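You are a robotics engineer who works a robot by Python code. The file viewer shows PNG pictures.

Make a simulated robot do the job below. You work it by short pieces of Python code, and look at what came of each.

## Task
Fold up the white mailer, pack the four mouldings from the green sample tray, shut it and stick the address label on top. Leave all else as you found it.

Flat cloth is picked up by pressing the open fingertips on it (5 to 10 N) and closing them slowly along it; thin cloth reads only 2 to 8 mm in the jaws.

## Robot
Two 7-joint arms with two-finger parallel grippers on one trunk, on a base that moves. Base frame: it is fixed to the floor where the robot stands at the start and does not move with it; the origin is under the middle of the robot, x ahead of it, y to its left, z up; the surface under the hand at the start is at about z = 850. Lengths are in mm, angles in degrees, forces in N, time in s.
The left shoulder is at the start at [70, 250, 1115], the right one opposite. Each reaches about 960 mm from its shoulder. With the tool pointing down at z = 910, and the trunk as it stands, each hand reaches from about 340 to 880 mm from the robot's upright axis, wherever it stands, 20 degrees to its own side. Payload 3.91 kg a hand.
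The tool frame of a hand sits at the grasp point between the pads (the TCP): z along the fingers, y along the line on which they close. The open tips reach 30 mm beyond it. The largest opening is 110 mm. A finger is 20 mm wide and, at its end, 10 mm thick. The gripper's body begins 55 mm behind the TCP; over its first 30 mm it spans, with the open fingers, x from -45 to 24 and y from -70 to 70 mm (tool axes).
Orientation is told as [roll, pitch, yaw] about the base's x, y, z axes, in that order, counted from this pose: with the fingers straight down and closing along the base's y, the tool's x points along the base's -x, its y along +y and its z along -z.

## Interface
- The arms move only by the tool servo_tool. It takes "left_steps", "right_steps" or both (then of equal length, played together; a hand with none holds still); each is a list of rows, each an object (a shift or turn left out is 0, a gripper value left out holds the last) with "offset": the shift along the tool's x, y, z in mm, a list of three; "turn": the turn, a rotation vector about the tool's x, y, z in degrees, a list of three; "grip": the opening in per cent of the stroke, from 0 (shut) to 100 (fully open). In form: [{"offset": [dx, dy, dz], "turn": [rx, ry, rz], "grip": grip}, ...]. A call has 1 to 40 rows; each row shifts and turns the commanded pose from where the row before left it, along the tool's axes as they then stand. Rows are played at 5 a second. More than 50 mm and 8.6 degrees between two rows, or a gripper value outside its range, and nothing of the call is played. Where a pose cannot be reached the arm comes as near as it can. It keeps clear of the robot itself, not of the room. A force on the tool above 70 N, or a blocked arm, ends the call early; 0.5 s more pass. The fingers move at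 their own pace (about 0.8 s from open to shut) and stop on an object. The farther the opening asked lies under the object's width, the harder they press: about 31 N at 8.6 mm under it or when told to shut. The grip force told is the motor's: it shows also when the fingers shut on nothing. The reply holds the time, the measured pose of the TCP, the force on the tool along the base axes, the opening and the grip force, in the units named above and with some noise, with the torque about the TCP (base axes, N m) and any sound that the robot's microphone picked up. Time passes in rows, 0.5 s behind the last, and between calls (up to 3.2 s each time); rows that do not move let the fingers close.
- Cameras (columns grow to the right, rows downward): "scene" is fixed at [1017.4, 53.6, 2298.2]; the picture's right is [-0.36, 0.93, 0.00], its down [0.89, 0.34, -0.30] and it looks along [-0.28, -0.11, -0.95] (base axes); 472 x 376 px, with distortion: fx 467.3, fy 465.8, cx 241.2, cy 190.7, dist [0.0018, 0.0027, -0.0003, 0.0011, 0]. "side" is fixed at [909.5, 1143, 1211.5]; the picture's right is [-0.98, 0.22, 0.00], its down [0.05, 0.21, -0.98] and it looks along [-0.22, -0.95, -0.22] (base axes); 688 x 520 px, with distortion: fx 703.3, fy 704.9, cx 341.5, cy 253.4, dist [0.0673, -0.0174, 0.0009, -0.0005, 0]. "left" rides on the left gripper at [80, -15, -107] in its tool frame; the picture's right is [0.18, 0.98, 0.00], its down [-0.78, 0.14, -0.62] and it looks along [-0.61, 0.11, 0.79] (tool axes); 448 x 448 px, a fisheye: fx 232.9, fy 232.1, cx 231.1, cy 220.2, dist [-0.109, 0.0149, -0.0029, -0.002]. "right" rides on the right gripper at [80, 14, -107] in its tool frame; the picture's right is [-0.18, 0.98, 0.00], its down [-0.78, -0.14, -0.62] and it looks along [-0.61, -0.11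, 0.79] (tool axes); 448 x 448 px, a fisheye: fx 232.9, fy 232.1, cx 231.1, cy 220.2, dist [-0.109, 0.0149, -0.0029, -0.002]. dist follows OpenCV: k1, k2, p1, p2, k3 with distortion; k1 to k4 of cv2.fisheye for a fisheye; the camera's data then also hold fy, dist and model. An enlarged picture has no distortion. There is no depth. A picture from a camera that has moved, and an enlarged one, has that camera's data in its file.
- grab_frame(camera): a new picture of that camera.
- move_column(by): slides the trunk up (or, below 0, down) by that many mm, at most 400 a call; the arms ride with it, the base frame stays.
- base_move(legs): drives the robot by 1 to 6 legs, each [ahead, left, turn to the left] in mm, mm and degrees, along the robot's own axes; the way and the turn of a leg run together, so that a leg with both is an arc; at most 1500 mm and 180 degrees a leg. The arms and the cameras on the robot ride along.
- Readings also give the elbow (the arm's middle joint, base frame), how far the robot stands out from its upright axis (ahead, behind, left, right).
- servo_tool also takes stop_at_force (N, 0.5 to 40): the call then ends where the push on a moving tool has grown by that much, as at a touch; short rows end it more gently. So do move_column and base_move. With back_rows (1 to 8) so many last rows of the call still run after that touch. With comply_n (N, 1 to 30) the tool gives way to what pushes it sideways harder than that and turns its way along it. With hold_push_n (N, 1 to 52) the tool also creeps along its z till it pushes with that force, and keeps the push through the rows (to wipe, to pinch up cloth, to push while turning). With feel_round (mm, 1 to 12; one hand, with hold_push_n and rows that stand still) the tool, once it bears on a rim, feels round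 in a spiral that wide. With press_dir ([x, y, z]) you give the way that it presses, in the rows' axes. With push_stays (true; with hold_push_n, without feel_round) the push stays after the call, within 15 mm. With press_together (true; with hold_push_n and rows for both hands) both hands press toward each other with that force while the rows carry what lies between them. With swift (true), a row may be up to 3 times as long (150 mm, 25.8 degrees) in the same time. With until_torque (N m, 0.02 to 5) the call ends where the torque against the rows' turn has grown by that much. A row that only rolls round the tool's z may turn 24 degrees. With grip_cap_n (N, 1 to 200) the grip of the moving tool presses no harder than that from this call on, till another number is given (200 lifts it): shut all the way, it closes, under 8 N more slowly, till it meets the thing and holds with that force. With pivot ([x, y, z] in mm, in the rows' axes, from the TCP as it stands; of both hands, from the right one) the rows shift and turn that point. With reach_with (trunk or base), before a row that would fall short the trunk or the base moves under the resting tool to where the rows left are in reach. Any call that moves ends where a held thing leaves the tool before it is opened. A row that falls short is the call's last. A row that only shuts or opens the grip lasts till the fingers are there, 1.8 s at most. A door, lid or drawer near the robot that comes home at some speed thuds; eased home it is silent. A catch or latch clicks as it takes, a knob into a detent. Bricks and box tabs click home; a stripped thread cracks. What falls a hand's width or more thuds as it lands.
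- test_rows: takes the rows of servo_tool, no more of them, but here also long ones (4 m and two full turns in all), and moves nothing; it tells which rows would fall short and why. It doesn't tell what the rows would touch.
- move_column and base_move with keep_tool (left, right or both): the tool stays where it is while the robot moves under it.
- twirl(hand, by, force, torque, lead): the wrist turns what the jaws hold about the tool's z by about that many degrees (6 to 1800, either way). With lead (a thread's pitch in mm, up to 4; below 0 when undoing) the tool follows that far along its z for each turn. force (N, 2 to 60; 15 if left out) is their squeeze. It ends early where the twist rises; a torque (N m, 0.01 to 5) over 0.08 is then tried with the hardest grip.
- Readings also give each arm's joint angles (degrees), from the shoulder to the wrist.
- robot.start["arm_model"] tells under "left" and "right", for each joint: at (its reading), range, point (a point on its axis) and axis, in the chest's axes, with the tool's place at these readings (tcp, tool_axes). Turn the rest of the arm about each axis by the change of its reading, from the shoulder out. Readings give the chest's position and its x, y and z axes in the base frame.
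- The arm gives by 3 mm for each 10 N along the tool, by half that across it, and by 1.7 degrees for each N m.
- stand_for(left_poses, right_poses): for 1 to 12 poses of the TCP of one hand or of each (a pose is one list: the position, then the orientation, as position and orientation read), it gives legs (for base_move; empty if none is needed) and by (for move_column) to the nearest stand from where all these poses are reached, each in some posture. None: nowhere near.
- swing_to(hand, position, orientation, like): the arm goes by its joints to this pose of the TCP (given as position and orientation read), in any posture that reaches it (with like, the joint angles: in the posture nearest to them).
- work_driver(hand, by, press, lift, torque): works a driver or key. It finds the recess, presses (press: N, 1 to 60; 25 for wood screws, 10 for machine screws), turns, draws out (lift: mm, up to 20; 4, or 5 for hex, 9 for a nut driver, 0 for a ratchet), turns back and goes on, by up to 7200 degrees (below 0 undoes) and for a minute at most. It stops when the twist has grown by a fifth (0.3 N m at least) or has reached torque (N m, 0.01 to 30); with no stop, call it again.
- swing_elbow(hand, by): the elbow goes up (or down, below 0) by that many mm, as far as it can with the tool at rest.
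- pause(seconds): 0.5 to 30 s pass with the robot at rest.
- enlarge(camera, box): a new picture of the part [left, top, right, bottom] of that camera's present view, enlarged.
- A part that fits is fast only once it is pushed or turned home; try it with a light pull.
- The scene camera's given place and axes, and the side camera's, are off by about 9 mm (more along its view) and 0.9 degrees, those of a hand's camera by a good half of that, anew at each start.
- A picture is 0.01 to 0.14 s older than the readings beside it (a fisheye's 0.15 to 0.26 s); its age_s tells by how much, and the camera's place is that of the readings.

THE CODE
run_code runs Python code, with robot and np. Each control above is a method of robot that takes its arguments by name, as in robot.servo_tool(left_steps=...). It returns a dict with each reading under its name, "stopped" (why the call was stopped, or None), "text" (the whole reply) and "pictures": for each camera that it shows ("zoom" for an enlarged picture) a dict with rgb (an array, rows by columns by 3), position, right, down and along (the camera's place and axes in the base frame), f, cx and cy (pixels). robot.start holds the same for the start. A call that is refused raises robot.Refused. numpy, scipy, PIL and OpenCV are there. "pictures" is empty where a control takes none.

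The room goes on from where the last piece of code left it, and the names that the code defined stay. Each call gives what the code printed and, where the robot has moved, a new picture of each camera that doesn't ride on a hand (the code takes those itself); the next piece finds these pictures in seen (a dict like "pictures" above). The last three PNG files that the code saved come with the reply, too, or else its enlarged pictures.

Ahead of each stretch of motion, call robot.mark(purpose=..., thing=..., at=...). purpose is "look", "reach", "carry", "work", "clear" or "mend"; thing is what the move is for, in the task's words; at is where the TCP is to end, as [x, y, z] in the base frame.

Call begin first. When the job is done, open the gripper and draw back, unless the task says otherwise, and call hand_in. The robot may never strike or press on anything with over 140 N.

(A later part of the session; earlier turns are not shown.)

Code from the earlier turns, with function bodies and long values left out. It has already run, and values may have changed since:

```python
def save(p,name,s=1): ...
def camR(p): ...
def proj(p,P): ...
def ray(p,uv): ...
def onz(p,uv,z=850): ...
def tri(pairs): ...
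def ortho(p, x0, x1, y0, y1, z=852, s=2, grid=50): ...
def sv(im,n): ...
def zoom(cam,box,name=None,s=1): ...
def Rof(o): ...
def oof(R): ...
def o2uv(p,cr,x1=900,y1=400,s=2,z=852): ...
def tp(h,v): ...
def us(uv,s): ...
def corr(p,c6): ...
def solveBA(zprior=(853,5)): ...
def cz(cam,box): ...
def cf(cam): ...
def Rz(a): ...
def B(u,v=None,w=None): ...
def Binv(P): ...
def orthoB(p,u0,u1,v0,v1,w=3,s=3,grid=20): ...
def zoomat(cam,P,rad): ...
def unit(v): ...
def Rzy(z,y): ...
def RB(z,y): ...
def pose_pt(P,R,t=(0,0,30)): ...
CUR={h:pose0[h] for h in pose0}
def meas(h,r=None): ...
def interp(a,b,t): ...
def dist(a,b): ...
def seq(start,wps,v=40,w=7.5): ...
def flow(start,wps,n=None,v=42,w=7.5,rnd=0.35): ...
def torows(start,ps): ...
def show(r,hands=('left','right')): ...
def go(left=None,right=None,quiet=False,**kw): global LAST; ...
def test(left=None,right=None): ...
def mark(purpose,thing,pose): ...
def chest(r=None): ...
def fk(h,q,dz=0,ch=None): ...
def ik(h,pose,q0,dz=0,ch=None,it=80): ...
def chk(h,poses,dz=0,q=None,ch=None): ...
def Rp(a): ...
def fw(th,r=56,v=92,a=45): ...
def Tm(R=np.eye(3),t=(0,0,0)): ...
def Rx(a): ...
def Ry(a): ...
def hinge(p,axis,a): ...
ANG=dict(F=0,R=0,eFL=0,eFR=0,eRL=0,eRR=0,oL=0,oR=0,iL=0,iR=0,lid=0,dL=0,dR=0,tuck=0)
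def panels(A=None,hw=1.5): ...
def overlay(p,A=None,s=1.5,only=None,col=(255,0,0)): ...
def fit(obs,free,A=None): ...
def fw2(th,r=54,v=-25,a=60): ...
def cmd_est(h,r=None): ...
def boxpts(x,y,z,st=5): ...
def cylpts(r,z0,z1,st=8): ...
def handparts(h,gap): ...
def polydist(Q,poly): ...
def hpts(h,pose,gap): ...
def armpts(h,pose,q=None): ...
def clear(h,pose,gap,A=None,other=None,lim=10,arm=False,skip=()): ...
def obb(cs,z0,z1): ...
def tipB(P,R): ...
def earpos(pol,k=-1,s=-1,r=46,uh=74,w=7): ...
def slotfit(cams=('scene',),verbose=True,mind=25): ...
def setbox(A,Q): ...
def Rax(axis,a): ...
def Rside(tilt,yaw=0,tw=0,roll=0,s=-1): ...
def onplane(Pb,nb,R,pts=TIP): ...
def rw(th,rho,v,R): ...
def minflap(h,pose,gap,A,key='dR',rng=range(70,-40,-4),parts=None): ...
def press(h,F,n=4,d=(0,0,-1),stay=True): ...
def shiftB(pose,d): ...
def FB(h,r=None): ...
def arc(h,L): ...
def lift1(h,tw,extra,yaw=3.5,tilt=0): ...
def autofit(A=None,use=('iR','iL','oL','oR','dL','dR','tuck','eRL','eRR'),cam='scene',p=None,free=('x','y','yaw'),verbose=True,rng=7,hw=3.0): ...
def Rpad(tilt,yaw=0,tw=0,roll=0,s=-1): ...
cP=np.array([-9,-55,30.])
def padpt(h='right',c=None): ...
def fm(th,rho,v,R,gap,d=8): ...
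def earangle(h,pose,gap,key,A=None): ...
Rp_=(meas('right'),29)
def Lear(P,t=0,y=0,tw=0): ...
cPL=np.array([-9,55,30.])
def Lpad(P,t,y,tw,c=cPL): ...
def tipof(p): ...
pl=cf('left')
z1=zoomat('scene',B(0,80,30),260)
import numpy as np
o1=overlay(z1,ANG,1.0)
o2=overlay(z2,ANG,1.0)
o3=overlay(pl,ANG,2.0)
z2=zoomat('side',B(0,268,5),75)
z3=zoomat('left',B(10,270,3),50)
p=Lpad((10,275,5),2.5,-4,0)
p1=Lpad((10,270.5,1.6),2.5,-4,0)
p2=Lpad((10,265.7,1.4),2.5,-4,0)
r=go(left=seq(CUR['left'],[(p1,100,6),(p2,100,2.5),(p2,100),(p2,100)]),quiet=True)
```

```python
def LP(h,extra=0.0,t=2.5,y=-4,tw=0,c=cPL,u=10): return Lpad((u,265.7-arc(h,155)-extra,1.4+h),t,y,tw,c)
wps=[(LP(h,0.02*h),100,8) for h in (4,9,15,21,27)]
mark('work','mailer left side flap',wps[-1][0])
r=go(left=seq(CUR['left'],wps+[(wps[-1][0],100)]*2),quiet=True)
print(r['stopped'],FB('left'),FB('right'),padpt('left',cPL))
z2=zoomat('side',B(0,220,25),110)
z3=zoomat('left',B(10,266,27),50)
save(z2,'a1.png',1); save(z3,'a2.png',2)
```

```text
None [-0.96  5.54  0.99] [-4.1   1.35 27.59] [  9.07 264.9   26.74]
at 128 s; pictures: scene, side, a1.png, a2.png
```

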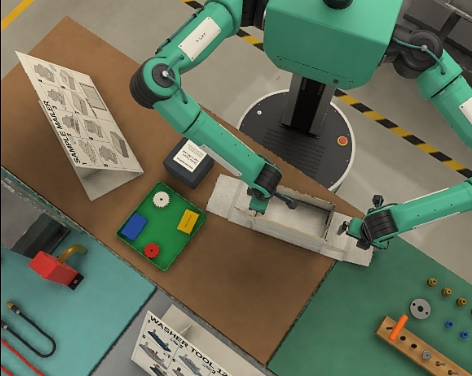

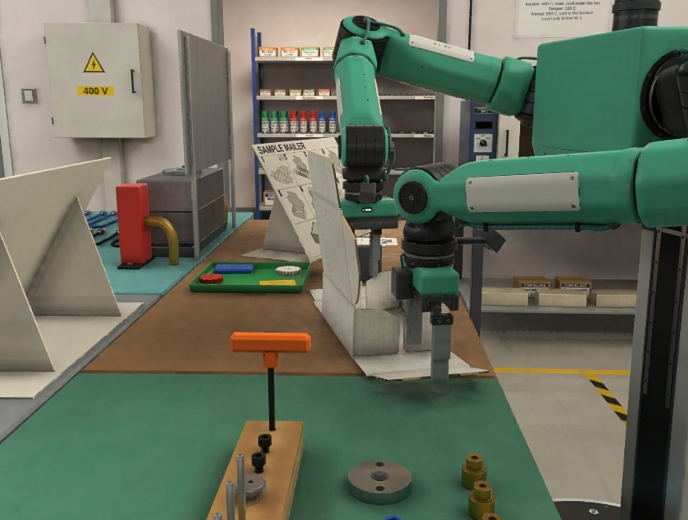

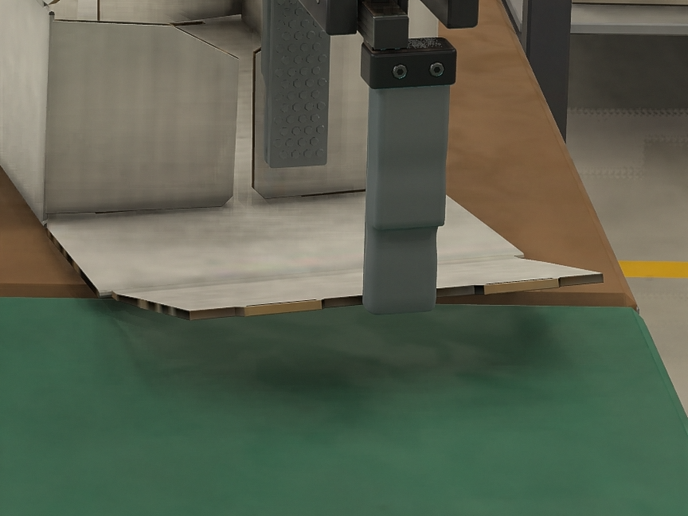

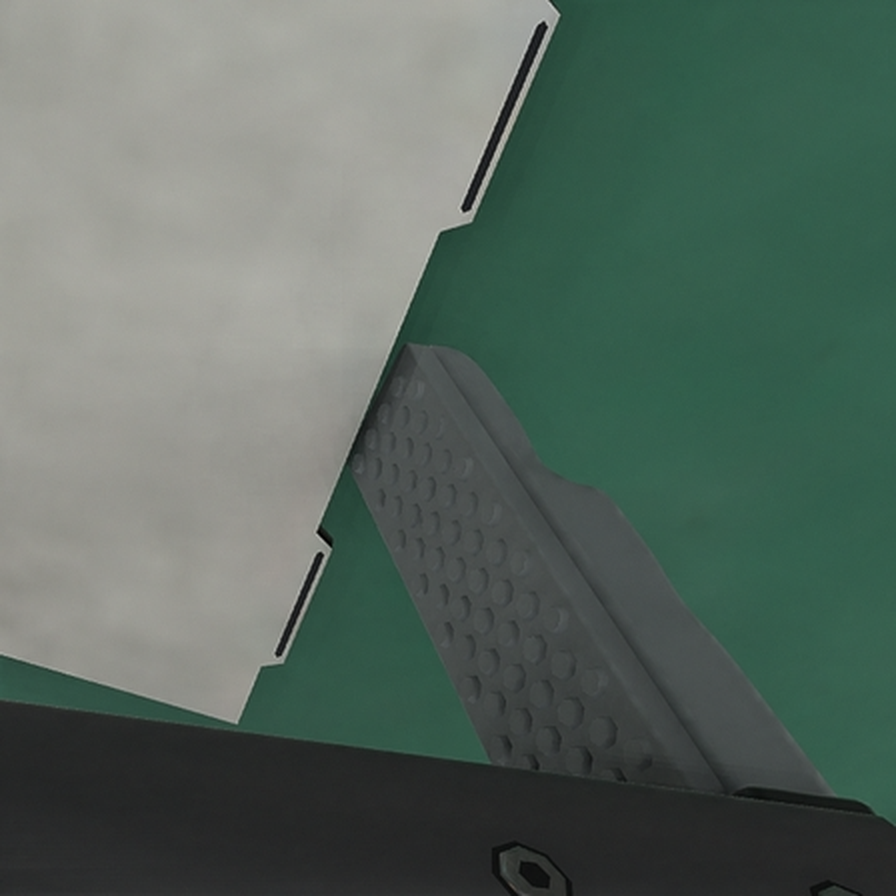

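```python
def edge(a,b): return (113+79*np.cos(np.radians(a))+76*np.cos(np.radians(b)), 79*np.sin(np.radians(a))+76*np.sin(np.radians(b)))
ab=[(6,25),(8,35),(10,45),(12,55),(15,65),(18,75),(21,85)]
wps=[]
for i,(a,b) in enumerate(ab):
    v,w=edge(a,b)
    wps.append((Lpad((10,v-2.0,w+0.5),2.5+0.4*i,-4,0),100,15))
    A=dict(ANG,oL=a,iL=b-a)
    print(round(v),round(w),clear('left',wps[-1][0],110,A,other=(Rp_,29),lim=8))
rows=seq(CUR['left'],wps)
print(len(rows)); print(test(left=rows))
```

```text
Traceback (most recent call last):
  File "code77", line 8, in <module>
    print(round(v),round(w),clear('left',wps[-1][0],110,A,other=(Rp_,29),lim=8))
                            ~~~~~^^^^^^^^^^^^^^^^^^^^^^^^^^^^^^^^^^^^^^^^^^^^^^
  File "code21", line 39, in clear
    oh='left' if h=='right' else 'right'; tr=cKDTree(np.vstack(list(hpts(oh,other[0],other[1]).values())))
                                                                    ~~~~^^^^^^^^^^^^^^^^^^^^^^
  File "code21", line 29, in hpts
    def hpts(h,pose,gap): return {n:p@pose[1].T+pose[0] for n,p in handparts(h,gap).items()}
                                      ^^^^^^^^^
AttributeError: 'int' object has no attribute 'T'
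at 128 s; pictures: none, as the robot has not moved
```

```python
print(Rp_)
wps=[]
for i,(a,b) in enumerate(ab):
    v,w=edge(a,b)
    wps.append((Lpad((10,v-2.0,w+0.5),2.5+0.4*i,-4,0),100,15))
    A=dict(ANG,oL=a,iL=b-a)
    print(round(v),round(w),clear('left',wps[-1][0],110,A,other=Rp_,lim=10))
rows=seq(CUR['left'],wps)
print(len(rows)); print(test(left=rows))
```

```text
((array([611.3, -14.8, 948.1]), array([[ 0.  ,  1.  ,  0.01],
       [ 1.  , -0.  ,  0.01],
       [ 0.01,  0.01, -1.  ]])), 29)
260 40 f+~iL -1
253 55 f+~iL -1
245 67 f+~iL -1
234 79 f+~iL -1
221 89 f+~iL -1
208 98 f+~iL -1
193 104 f+~iL -1
13
every row is in reach
{'stopped': None, 'text': 'every row is in reach', 'every row is in reach': '', 'pictures': {}}
at 128 s; pictures: scene, side
```

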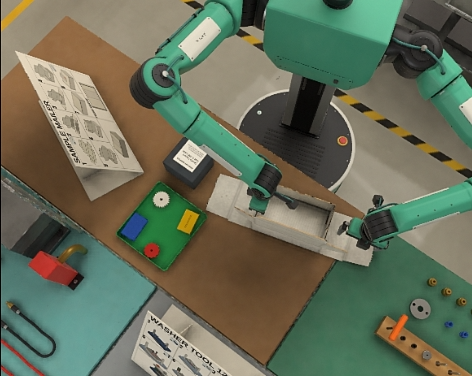

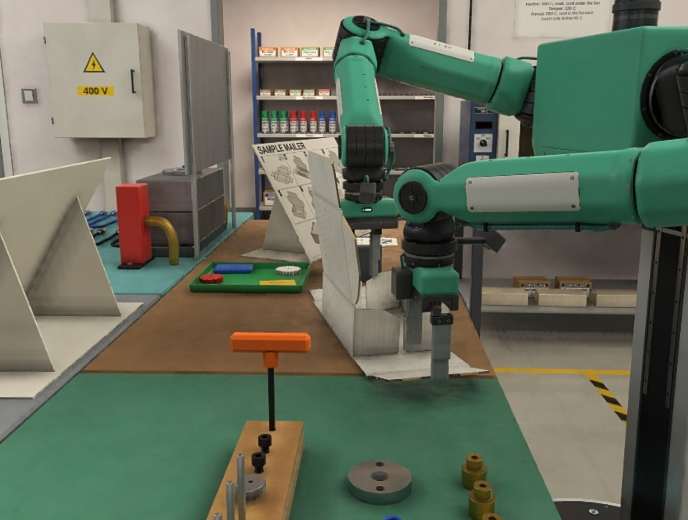

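```python
mark('work','mailer left side flap',wps[4][0])
r=go(left=seq(CUR['left'],wps[:5]),quiet=True)
print(r['stopped'],FB('left'),FB('right'),padpt('left',cPL))
z2=zoomat('side',B(0,190,60),120)
z3=zoomat('left',B(10,221,89),50)
save(z2,'a1.png',1); save(z3,'a2.png',2)
```

```text
None [ 0.2  0.1 -0.1] [-4.1  0.8 28.6] [ 10.74 219.44  87.84]
at 130 s; pictures: scene, side, a1.png, a2.png
```

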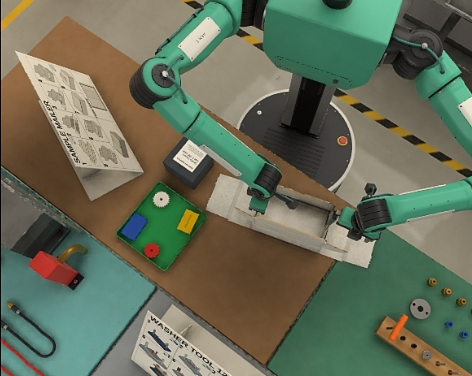

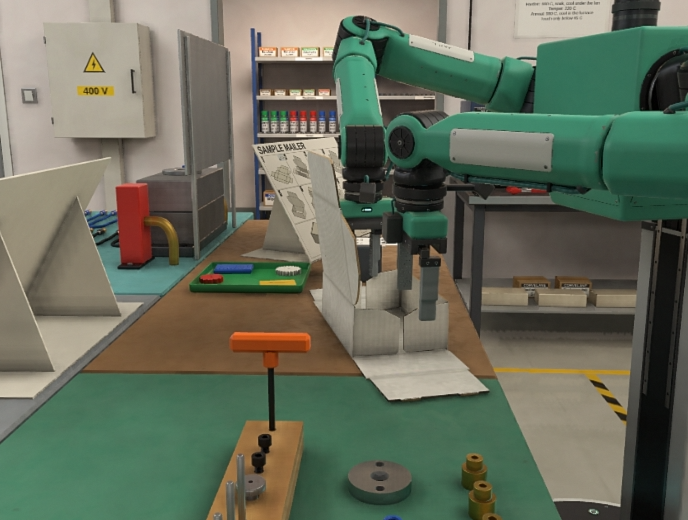

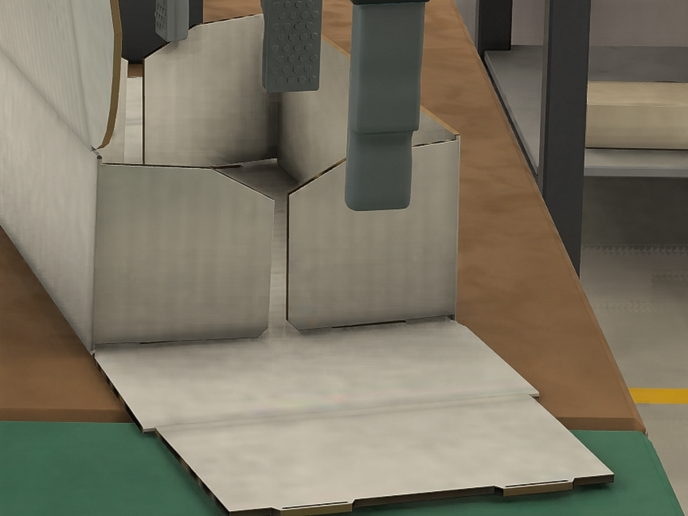

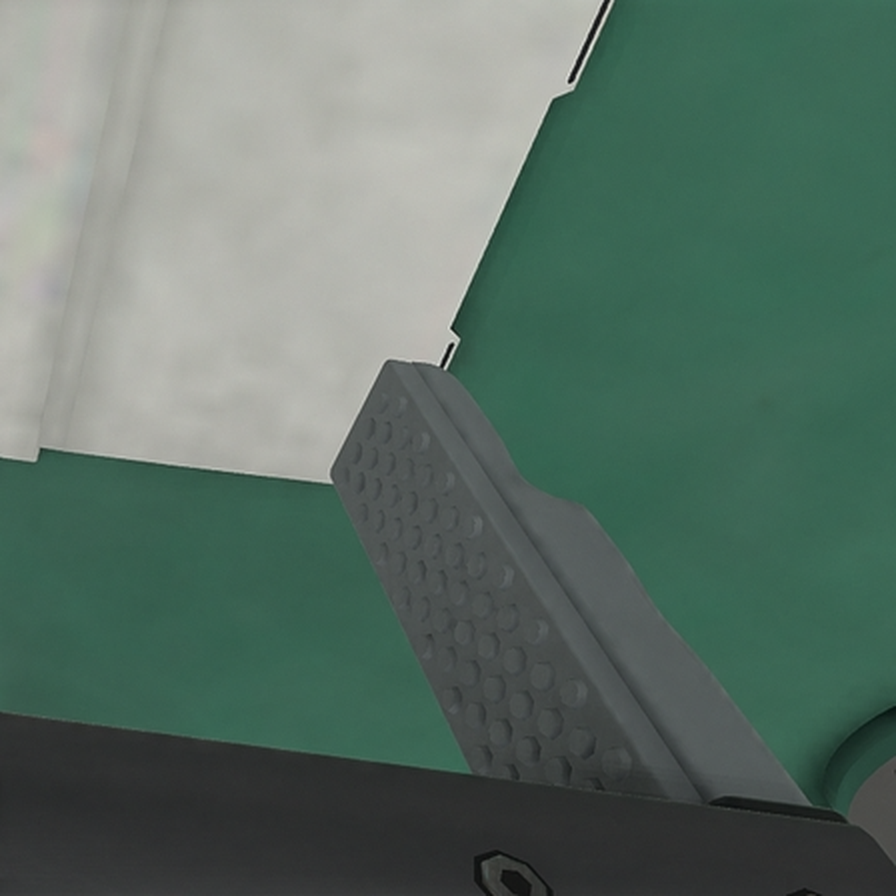

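```python
z2=zoomat('side',B(0,268,5),75)
pl=cf('left'); z1=zoomat('scene',B(0,200,5),110)
A=dict(ANG,oL=0,iL=0)
sv(overlay(z2,A,1.5),'a1.png'); sv(overlay(pl,A,2),'a2.png')
print(panels(A)['iL'] if not isinstance(panels(A)['iL'],np.ndarray) else [Binv(p) for p in panels(A)['iL']])
```

```text
[array([-679.88,  102.41, -848.3 ]), array([-676.42,  175.42, -848.3 ]), array([-545.42,  175.49, -848.3 ]), array([-541.88,  102.49, -848.3 ])]
at 130 s; pictures: a1.png, a2.png
```

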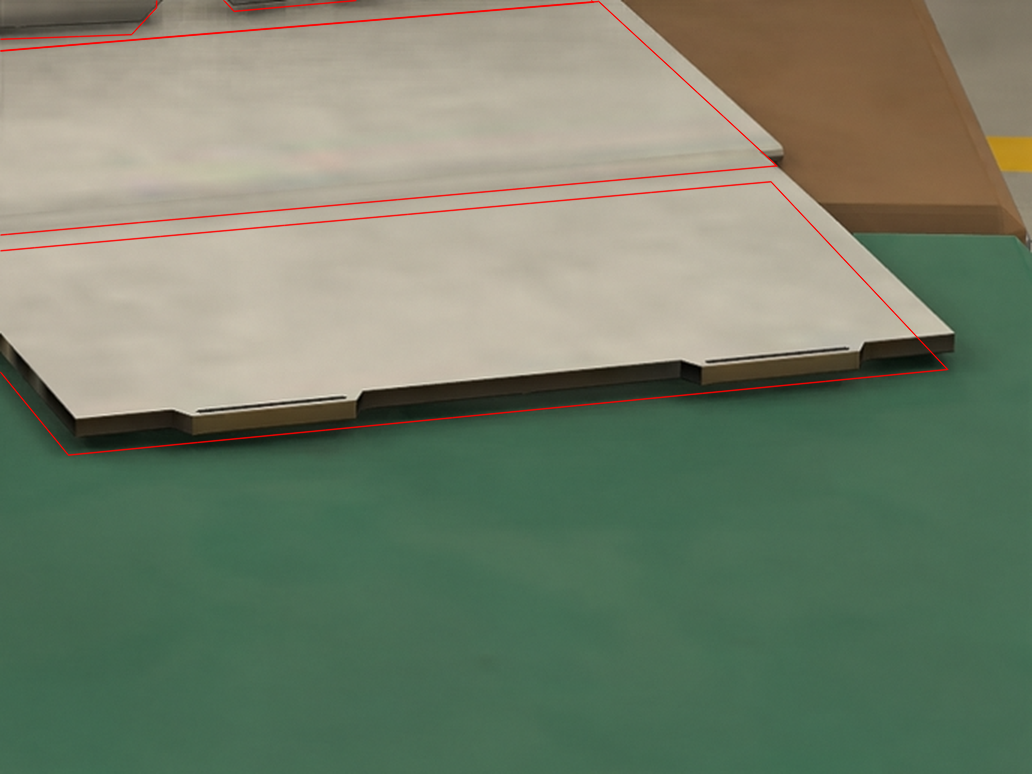

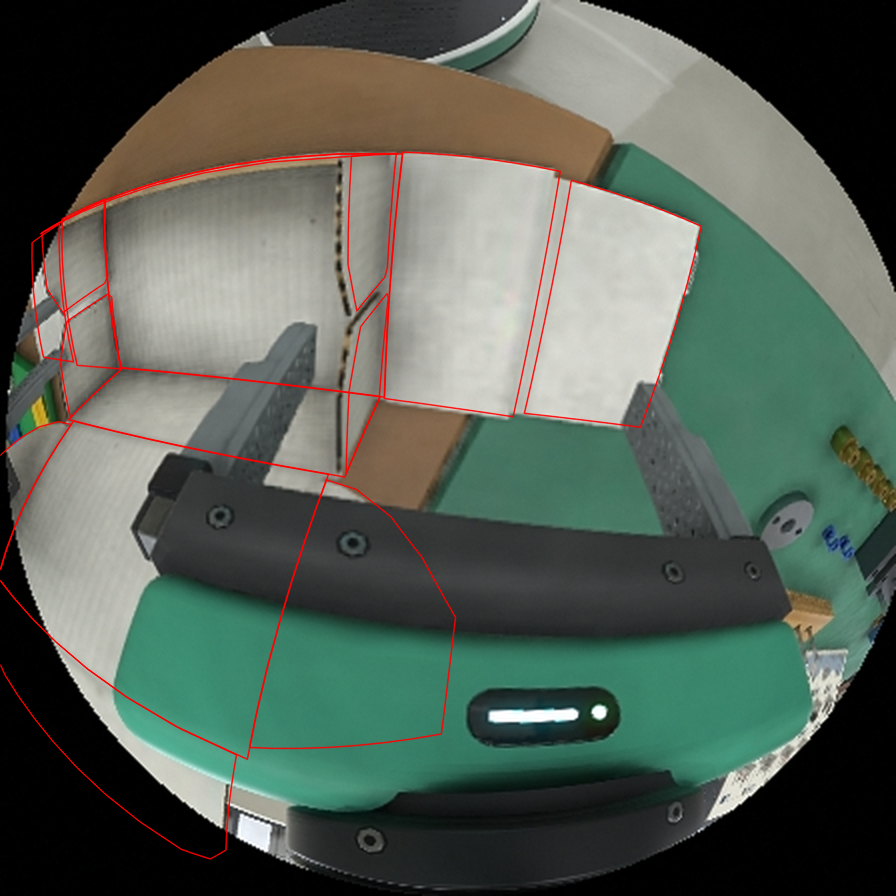

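```python
CUR['left']=CUR['left']
w0=[(Lpad((10,250,76),3,-4,0),100),(Lpad((10,275,25),2.5,-4,0),100),(Lpad((10,274,7),2.5,-4,0),100)]
for p,g in w0: print(clear('left',p,110,dict(ANG,oL=1),other=Rp_,lim=10))
rows=seq(CUR['left'],[(w0[0][0],100,20),(w0[1][0],100,30),(w0[2][0],100,12),(Lpad((10,270.5,1.6),2.5,-4,0),100,4),(LP(0),100,2.5),(LP(0),100),(LP(0),100)])
mark('mend','mailer left side flap',LP(0))
r=go(left=rows,quiet=True)
print(len(rows),r['stopped'],FB('left'),FB('right'),padpt('left',cPL))
z2=zoomat('side',B(0,268,5),45); save(z2,'a1.png',1)
```

```text
f+~iL 5; f+~table 7; f-~oL 8
12 None [1.54 4.26 0.44] [-4.3   0.11 28.32] [  8.83 266.31   0.72]
at 132 s; pictures: scene, side, a1.png
```

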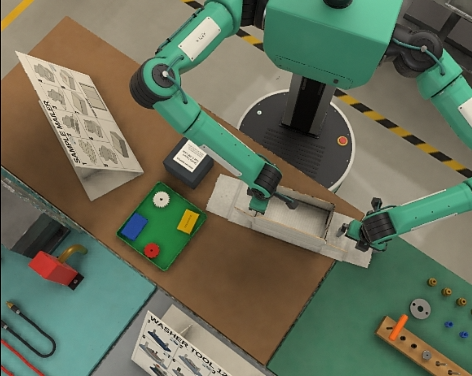

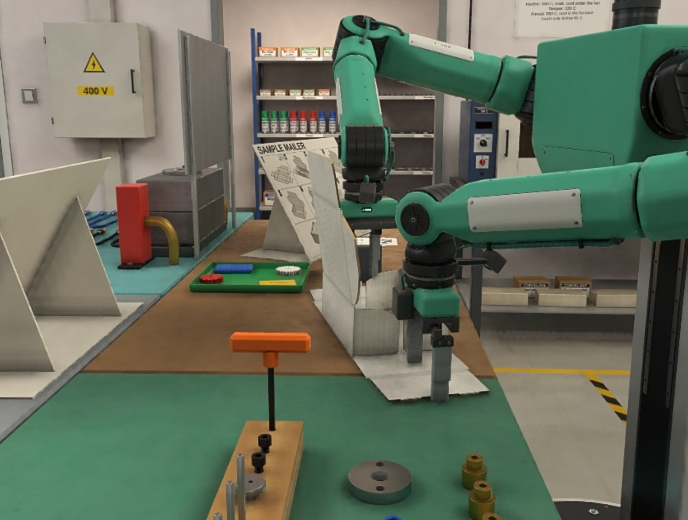

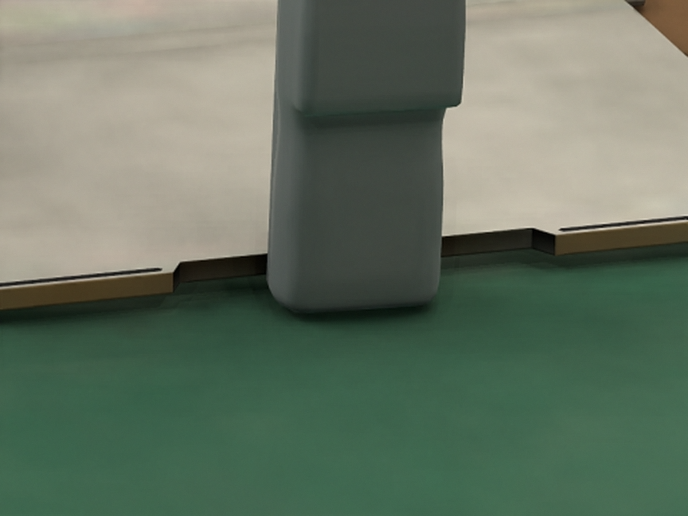

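```python
cA=np.array([-9.5,55,27.]); cB=np.array([9.5,55,16.])
wps=[(LP(h,0.9+0.02*h),100,8) for h in (0.5,5,11,17,21)]
pe=wps[-1][0]
PA=Binv(pe[0]+pe[1]@cA); print(PA)
for tw in (-6,-12,-18,-24,-30): wps.append((Lpad(PA,2.5,-4,tw,cA),100,30))
pe=wps[-1][0]; print('cB at',Binv(pe[0]+pe[1]@cB))
print(clear('left',pe,110,dict(ANG,oL=4,iL=8),other=Rp_,lim=12))
rows=seq(CUR['left'],wps+[(pe,100)]*2)
print(len(rows),test(left=rows)['text'])
mark('work','mailer left side flap',pe)
r=go(left=rows,quiet=True)
print(r['stopped'],FB('left'),FB('right'),padpt('left',cA),padpt('left',cB))
z2=zoomat('side',B(0,265,22),45); save(z2,'a1.png',1)
z3=zoomat('left',B(0,263,22),40); save(z3,'a2.png',2)
```

```text
[ 10.51 263.05  25.4 ]
cB at [-11.39 264.58  25.42]
f+~iL -1; f-~oL 12
every row is in reach
12 every row is in reach
None [1.27 4.41 0.89] [-3.71 -0.47 27.92] [ 10.53 263.27  25.33] [-11.37 264.71  25.54]
at 135 s; pictures: scene, side, a1.png, a2.png
```

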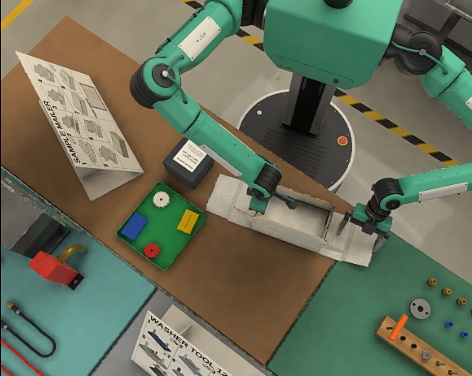

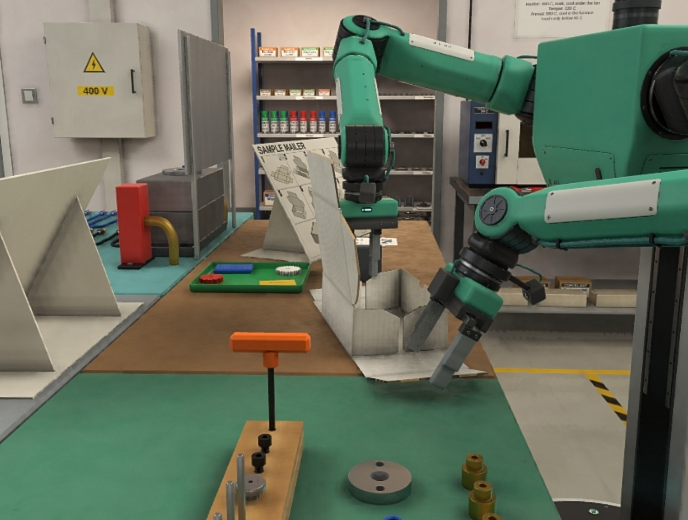

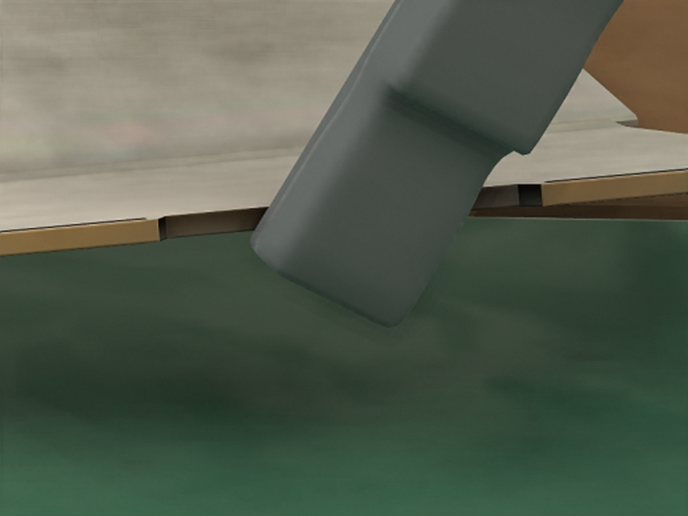

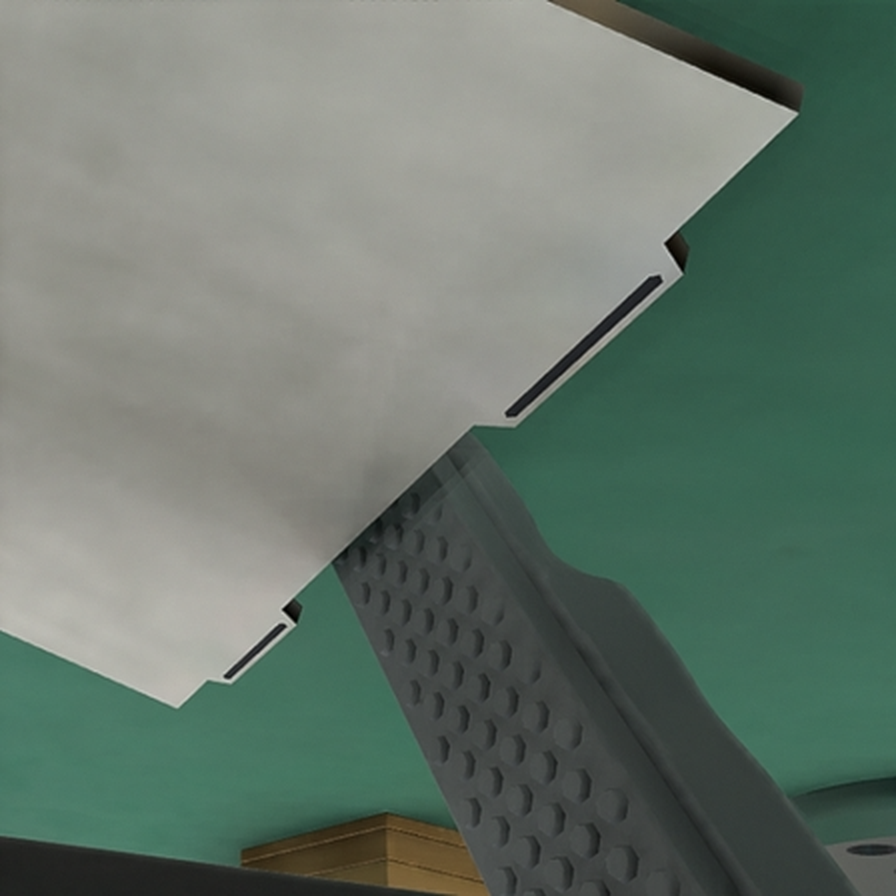

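```python
wps=[(Lpad(PA,2.5,0,-30,cA),100,10)]
PBc=Binv(wps[0][0][0]+wps[0][0][1]@cB); print(PBc)
wps.append((Lpad(PBc+np.array([0,-0.3,0.5]),3.5,4,-30,cB),100,10))
ab=[(6,25),(8,35),(10,45),(12,55),(15,65),(18,75)]
tl=[6,9,12,14,14,14]
for (a,b),t in zip(ab,tl):
    v,w=edge(a,b)
    wps.append((Lpad((-11,v-2.2,w-1),t,4,-30,cB),100,15))
    A=dict(ANG,oL=a,iL=b-a)
    print(round(v),round(w),clear('left',wps[-1][0],110,A,other=Rp_,lim=12))
rows=seq(CUR['left'],wps)
print(len(rows)); print(test(left=rows)['text'])
```

```text
[-11.45 263.05  25.42]
260 40 f+~iL -1
253 55 f+~iL -1
245 67 f+~iL -1
234 79 f+~iL -1
221 89 f+~iL -1
208 98 f+~iL -1
14
every row is in reach
every row is in reach
at 135 s; pictures: scene, side
```

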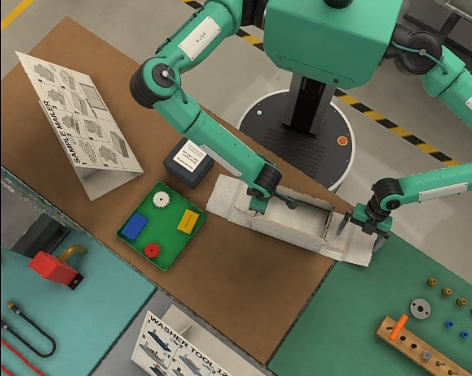

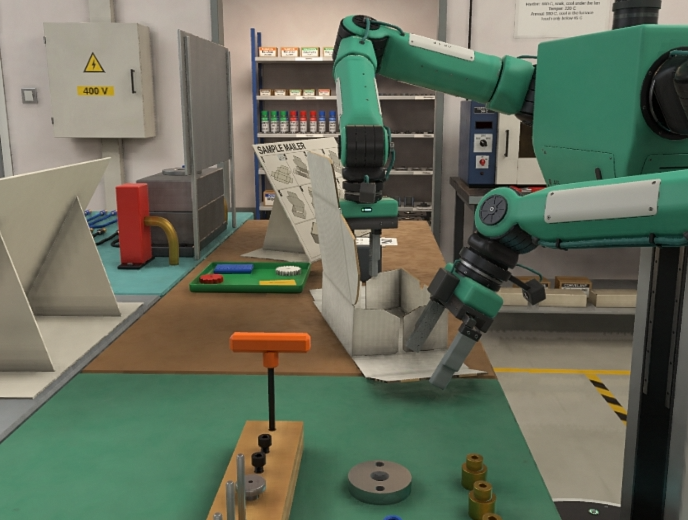

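```python
mark('work','mailer left side flap',wps[4][0])
r=go(left=seq(CUR['left'],wps[:5]),quiet=True)
print(r['stopped'],FB('left'),FB('right'),padpt('left',cB))
z2=zoomat('side',B(0,200,50),110)
z3=zoomat('left',B(-10,243,66),40)
save(z2,'a1.png',1); save(z3,'a2.png',2)
```

```text
None [-0.8  3.8  2.4] [-2.8  0.6 27.6] [-10.91 244.64  66.21]
at 137 s; pictures: scene, side, a1.png, a2.png
```

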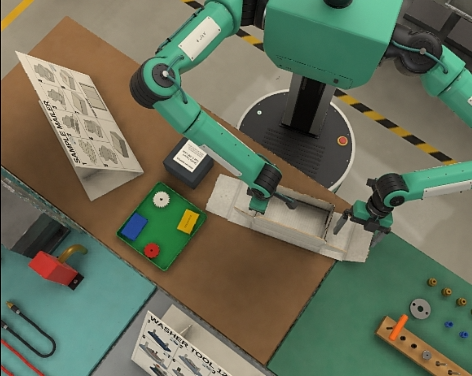

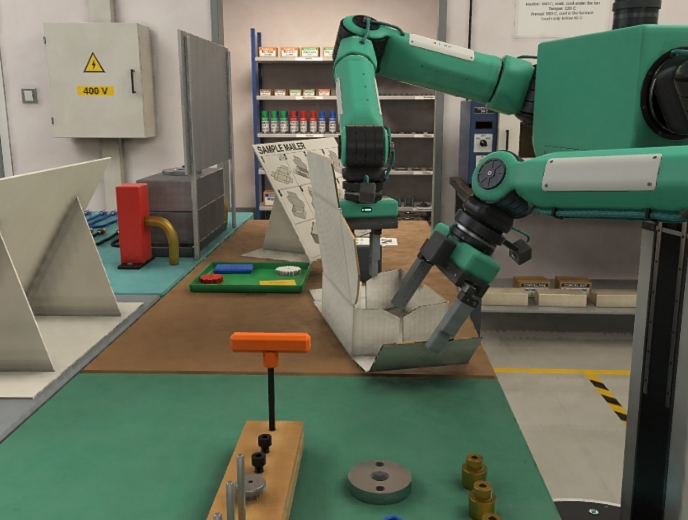

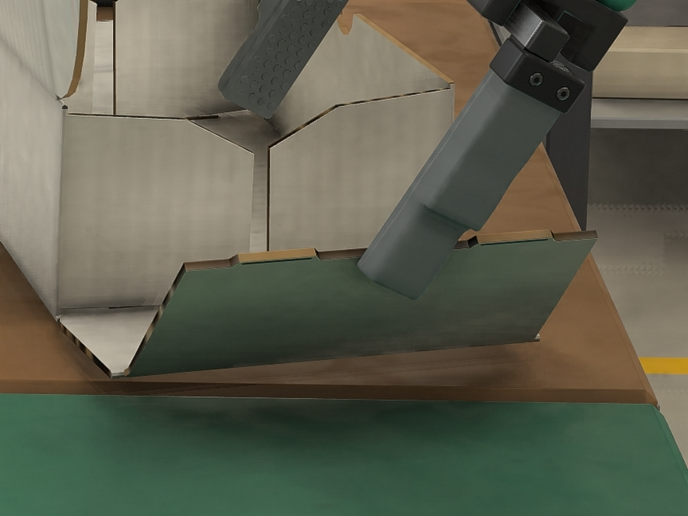

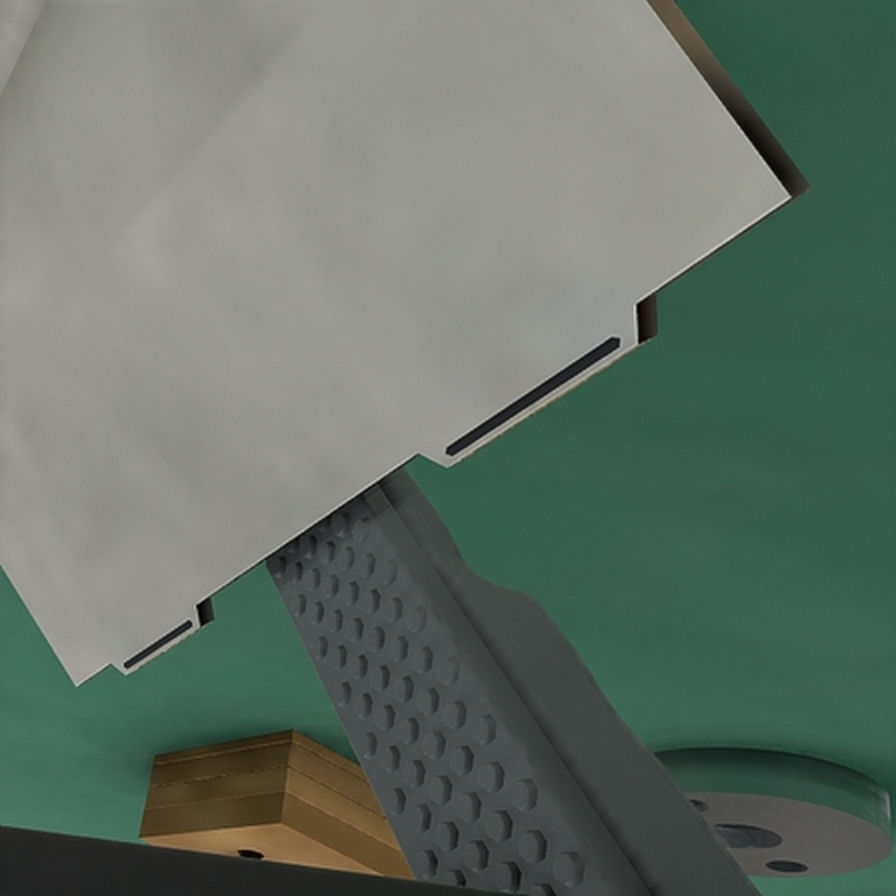

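```python
cT=np.array([9.5,55,29.])
def face(a,b,r): 
    a_,b_=np.radians(a),np.radians(b)
    return (113+79*np.cos(a_)+r*np.cos(b_)+1.4*np.sin(b_), 1.4+79*np.sin(a_)+r*np.sin(b_)-1.4*np.cos(b_))
wp2=wps[5:]
pe=wp2[-1][0]; PT=Binv(pe[0]+pe[1]@cT); print(PT, face(18,75,63))
for (a,b),t in zip([(22,86),(27,97),(33,108),(41,120),(50,130)],[14,15,16,18,20]):
    v,w=face(a,b,62)
    wp2.append((Lpad((PT[0],v-1.5,w),t,4,-30,cT),100,20))
    A=dict(ANG,oL=a,iL=b-a)
    print(round(v),round(w),clear('left',wp2[-1][0],110,A,other=Rp_,lim=20))
rows=seq(CUR['left'],wp2)
print(len(rows)); print(test(left=rows)['text'])
```

```text
[ -4.33 203.34  85.9 ] (np.float64(205.79136078558062), np.float64(86.30332294868863))
192 93 f+~iL -1
177 99 f+~iL -1
161 104 f+~iL -1; f-~OTHER 59
143 108 f+~iL -1; f-~OTHER 42
125 110 f+~iL -1; f-~OTHER 26; body~OTHER 52
11
every row is in reach
every row is in reach
at 137 s; pictures: scene, side
```

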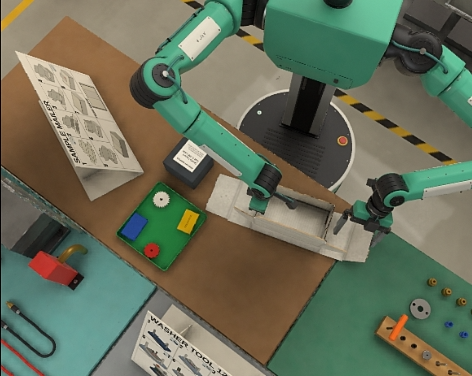

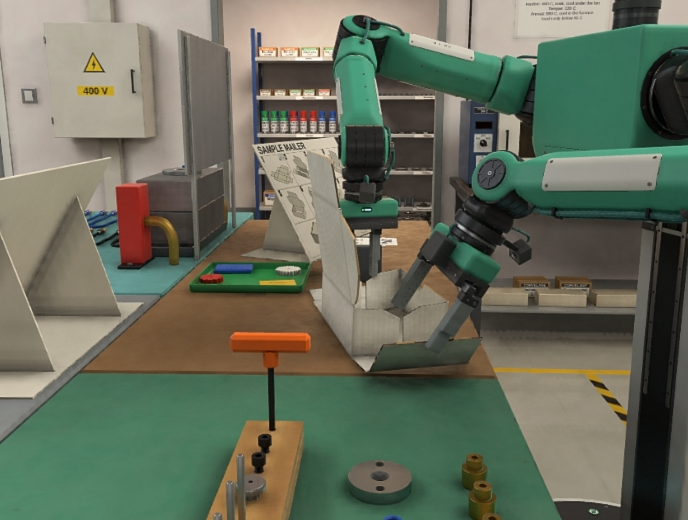

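```python
mark('work','mailer left side flap',wp2[-1][0])
r=go(left=seq(CUR['left'],wp2),quiet=True)
print(r['stopped'],FB('left'),FB('right'),padpt('left',cT))
z2=zoomat('side',B(0,160,70),120)
pl=cf('left')
A=dict(ANG,oL=50,iL=80)
sv(overlay(z2,A,1.2,only=['oL','iL','F','R']),'a1.png'); sv(overlay(pl,A,2,only=['oL','iL','F','R']),'a2.png')
```

```text
None [0.5 1.  0.9] [-3.1  0.7 27.8] [ -4.22 123.41 110.41]
at 139 s; pictures: scene, side, a1.png, a2.png
```

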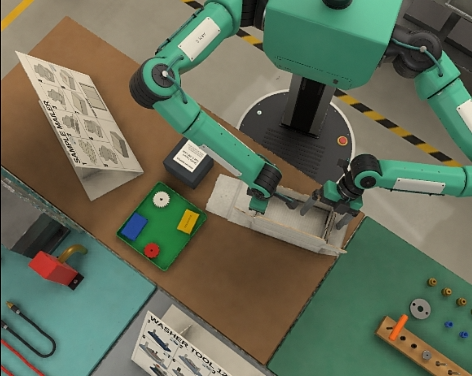

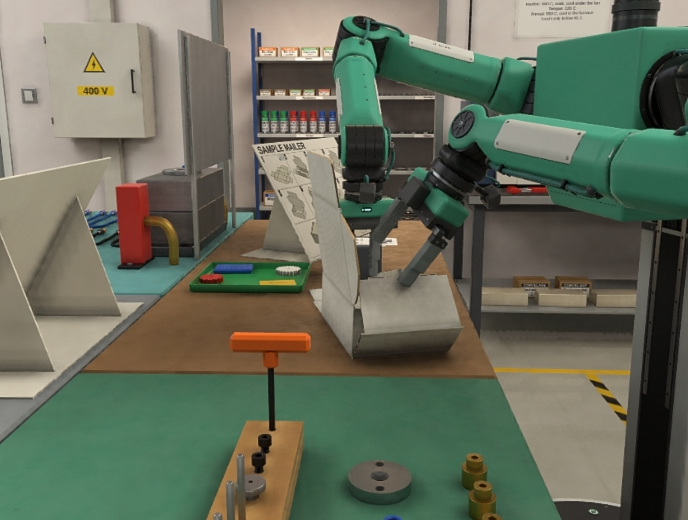

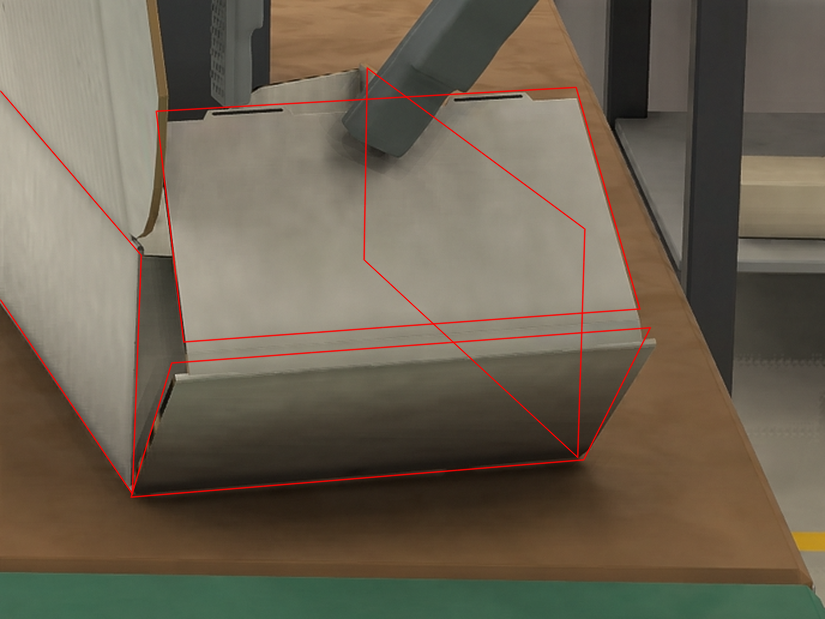

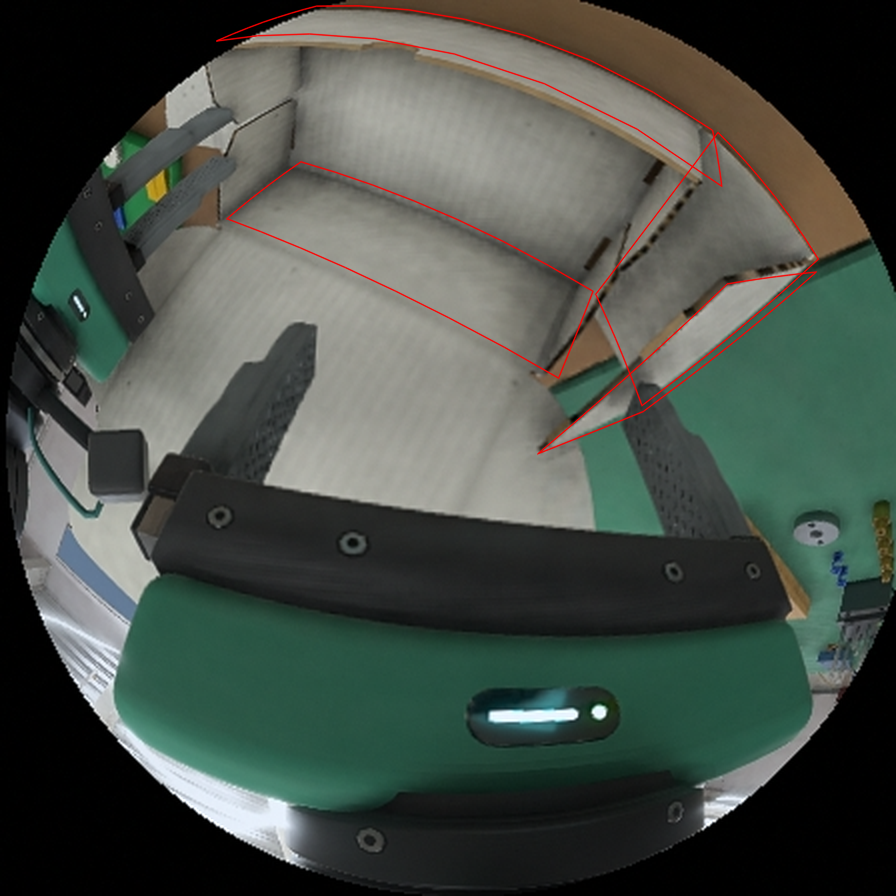

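```python
c0=np.array([0,0,30.])
def G(mm): return mm/110*100
W=[(Lpad((-4,172,108),26,3,-26,cT),100),(Lpad((-3,235,92),33,2,-20,cT),100),(Lpad((0,245,112),35,0,-15,c0),G(70)),(Lpad((0,262,94),35,0,-12,c0),G(35))]
for (p,g),(a,b) in zip(W,[(35,97),(24,66),(24,66),(24,66)]):
    print(clear('left',p,g*1.1,dict(ANG,oL=a,iL=b-a),other=Rp_,lim=20))
rows=flow(CUR['left'],W,v=30)
print(len(rows),[round(x.get('grip',-1)) for x in rows]); 
cI=np.array([0,-27.5,30.])
fut=[(Lpad((0,198,52),35,0,-12,cI),G(35)),(Lpad((0,155,90),35,0,-12,cI),G(35)),(Lpad((0,80,88),35,0,-12,cI),G(35)),(Lpad((0,71,62),0,0,0,cI),G(35)),(Lpad((0,71,25),0,0,0,cI),G(35))]
print(test(left=rows+seq(W[-1][0],fut,v=50,w=8.5))['text'])
print(chk('left',[w[0] for w in W+fut]))
```

```text
f+~iL -1
f+~iL 20


Traceback (most recent call last):
  File "code87", line 7, in <module>
    print(len(rows),[round(x.get('grip',-1)) for x in rows]);
                           ^^^^^
AttributeError: 'tuple' object has no attribute 'get'
at 139 s; pictures: none, as the robot has not moved
```

```python
print(len(rows),rows[0])
print([round(x[1]) for x in rows])
cI=np.array([0,-27.5,30.])
fut=[(Lpad((0,198,52),35,0,-12,cI),G(35)),(Lpad((0,155,90),35,0,-12,cI),G(35)),(Lpad((0,80,88),35,0,-12,cI),G(35)),(Lpad((0,71,62),0,0,0,cI),G(35)),(Lpad((0,71,25),0,0,0,cI),G(35))]
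print(test(left=rows+seq(W[-1][0],fut,v=48,w=8.4))['text'])
print(chk('left',[w[0] for w in W+fut]))
```

```text
9 ((array([ 603.45,  183.97, 1007.38]), array([[-0.86, -0.06,  0.51],
       [-0.23,  0.93, -0.28],
       [-0.46, -0.36, -0.81]])), 100)
[100, 100, 100, 100, 100, 64, 64, 32, 32]
every row is in reach
every row is in reach
[  69.   67.  -75.  129. -114.   58. -106.] err 0 0 margin 15 elbowB [-290.  520.  306.] wristB [-93. 206. 313.]
[  65.   76.  -73.  121.  -91.   49. -131.] err 0 0 margin 23 elbowB [-350.  544.  322.] wristB [-71. 300. 297.]
[  54.   80.  -63.  114.  -75.   54. -151.] err 0 0 margin 21 elbowB [-377.  550.  320.] wristB [-57. 367. 286.]
[  42.   78.  -50.  110.  -74.   60. -155.] err 0 0 margin 17 elbowB [-378.  547.  298.] wristB [-46. 385. 270.]
[  34.   71.  -47.  110.  -84.   56. -151.] err 0 0 margin 21 elbowB [-362.  533.  252.] wristB [-46. 344. 213.]
[  39.   68.  -48.  115.  -88.   60. -141.] err 0 0 margin 29 elbowB [-341.  525.  248.] wristB [-46. 301. 251.]
[  48.   61.  -59.  118.  -97.   59. -128.] err 0 0 margin 26 elbowB [-293.  502.  234.] wristB [-46. 226. 249.]
[  84.   45.  -96.  112.  -98.   82. -113.] err 0 0 margin 32 elbowB [-160.  429.  333.] wristB [ -0.  98. 282.]
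[  82.   44.  -98.  110. -101.   79. -113.] err 0 0 margin 34 elbowB [-158.  425.  320.] wristB [ -0.  98. 245.]
[  81.74   44.35  -98.49  110.19 -100.54   78.93 -112.72]
at 139 s; pictures: scene, side
```

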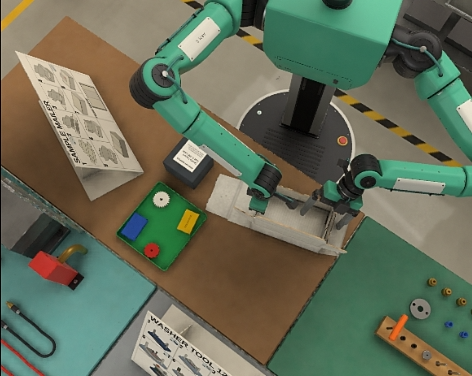

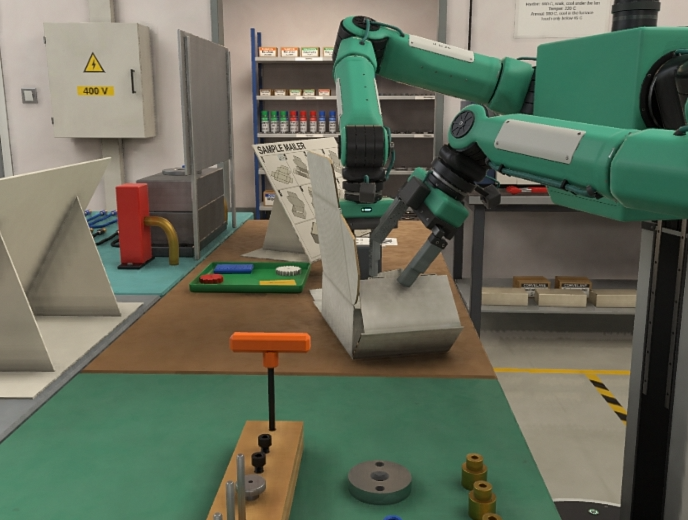

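```python
mark('reach','mailer left side flap',W[-1][0])
r=go(left=rows,quiet=True)
print(r['stopped'],FB('left'),FB('right'),padpt('left',cI),r['left_finger_gap'])
z2=zoomat('side',B(0,180,60),120)
pl=cf('left'); z1=zoomat('scene',B(0,90,40),180)
A=dict(ANG,oL=22,iL=40)
sv(overlay(z2,A,1.2,only=['oL','iL','F','R']),'a1.png'); sv(overlay(pl,A,2,only=['oL','iL','F','R']),'a2.png'); sv(overlay(z1,A,2,only=['oL','iL','F','R']),'a3.png')
```

```text
None [ 0.3 -0.2 -0.8] [-3.1  1.1 28. ] [ -0.47 239.99 108.84] 34.8
at 142 s; pictures: scene, side, a1.png, a2.png, a3.png
```

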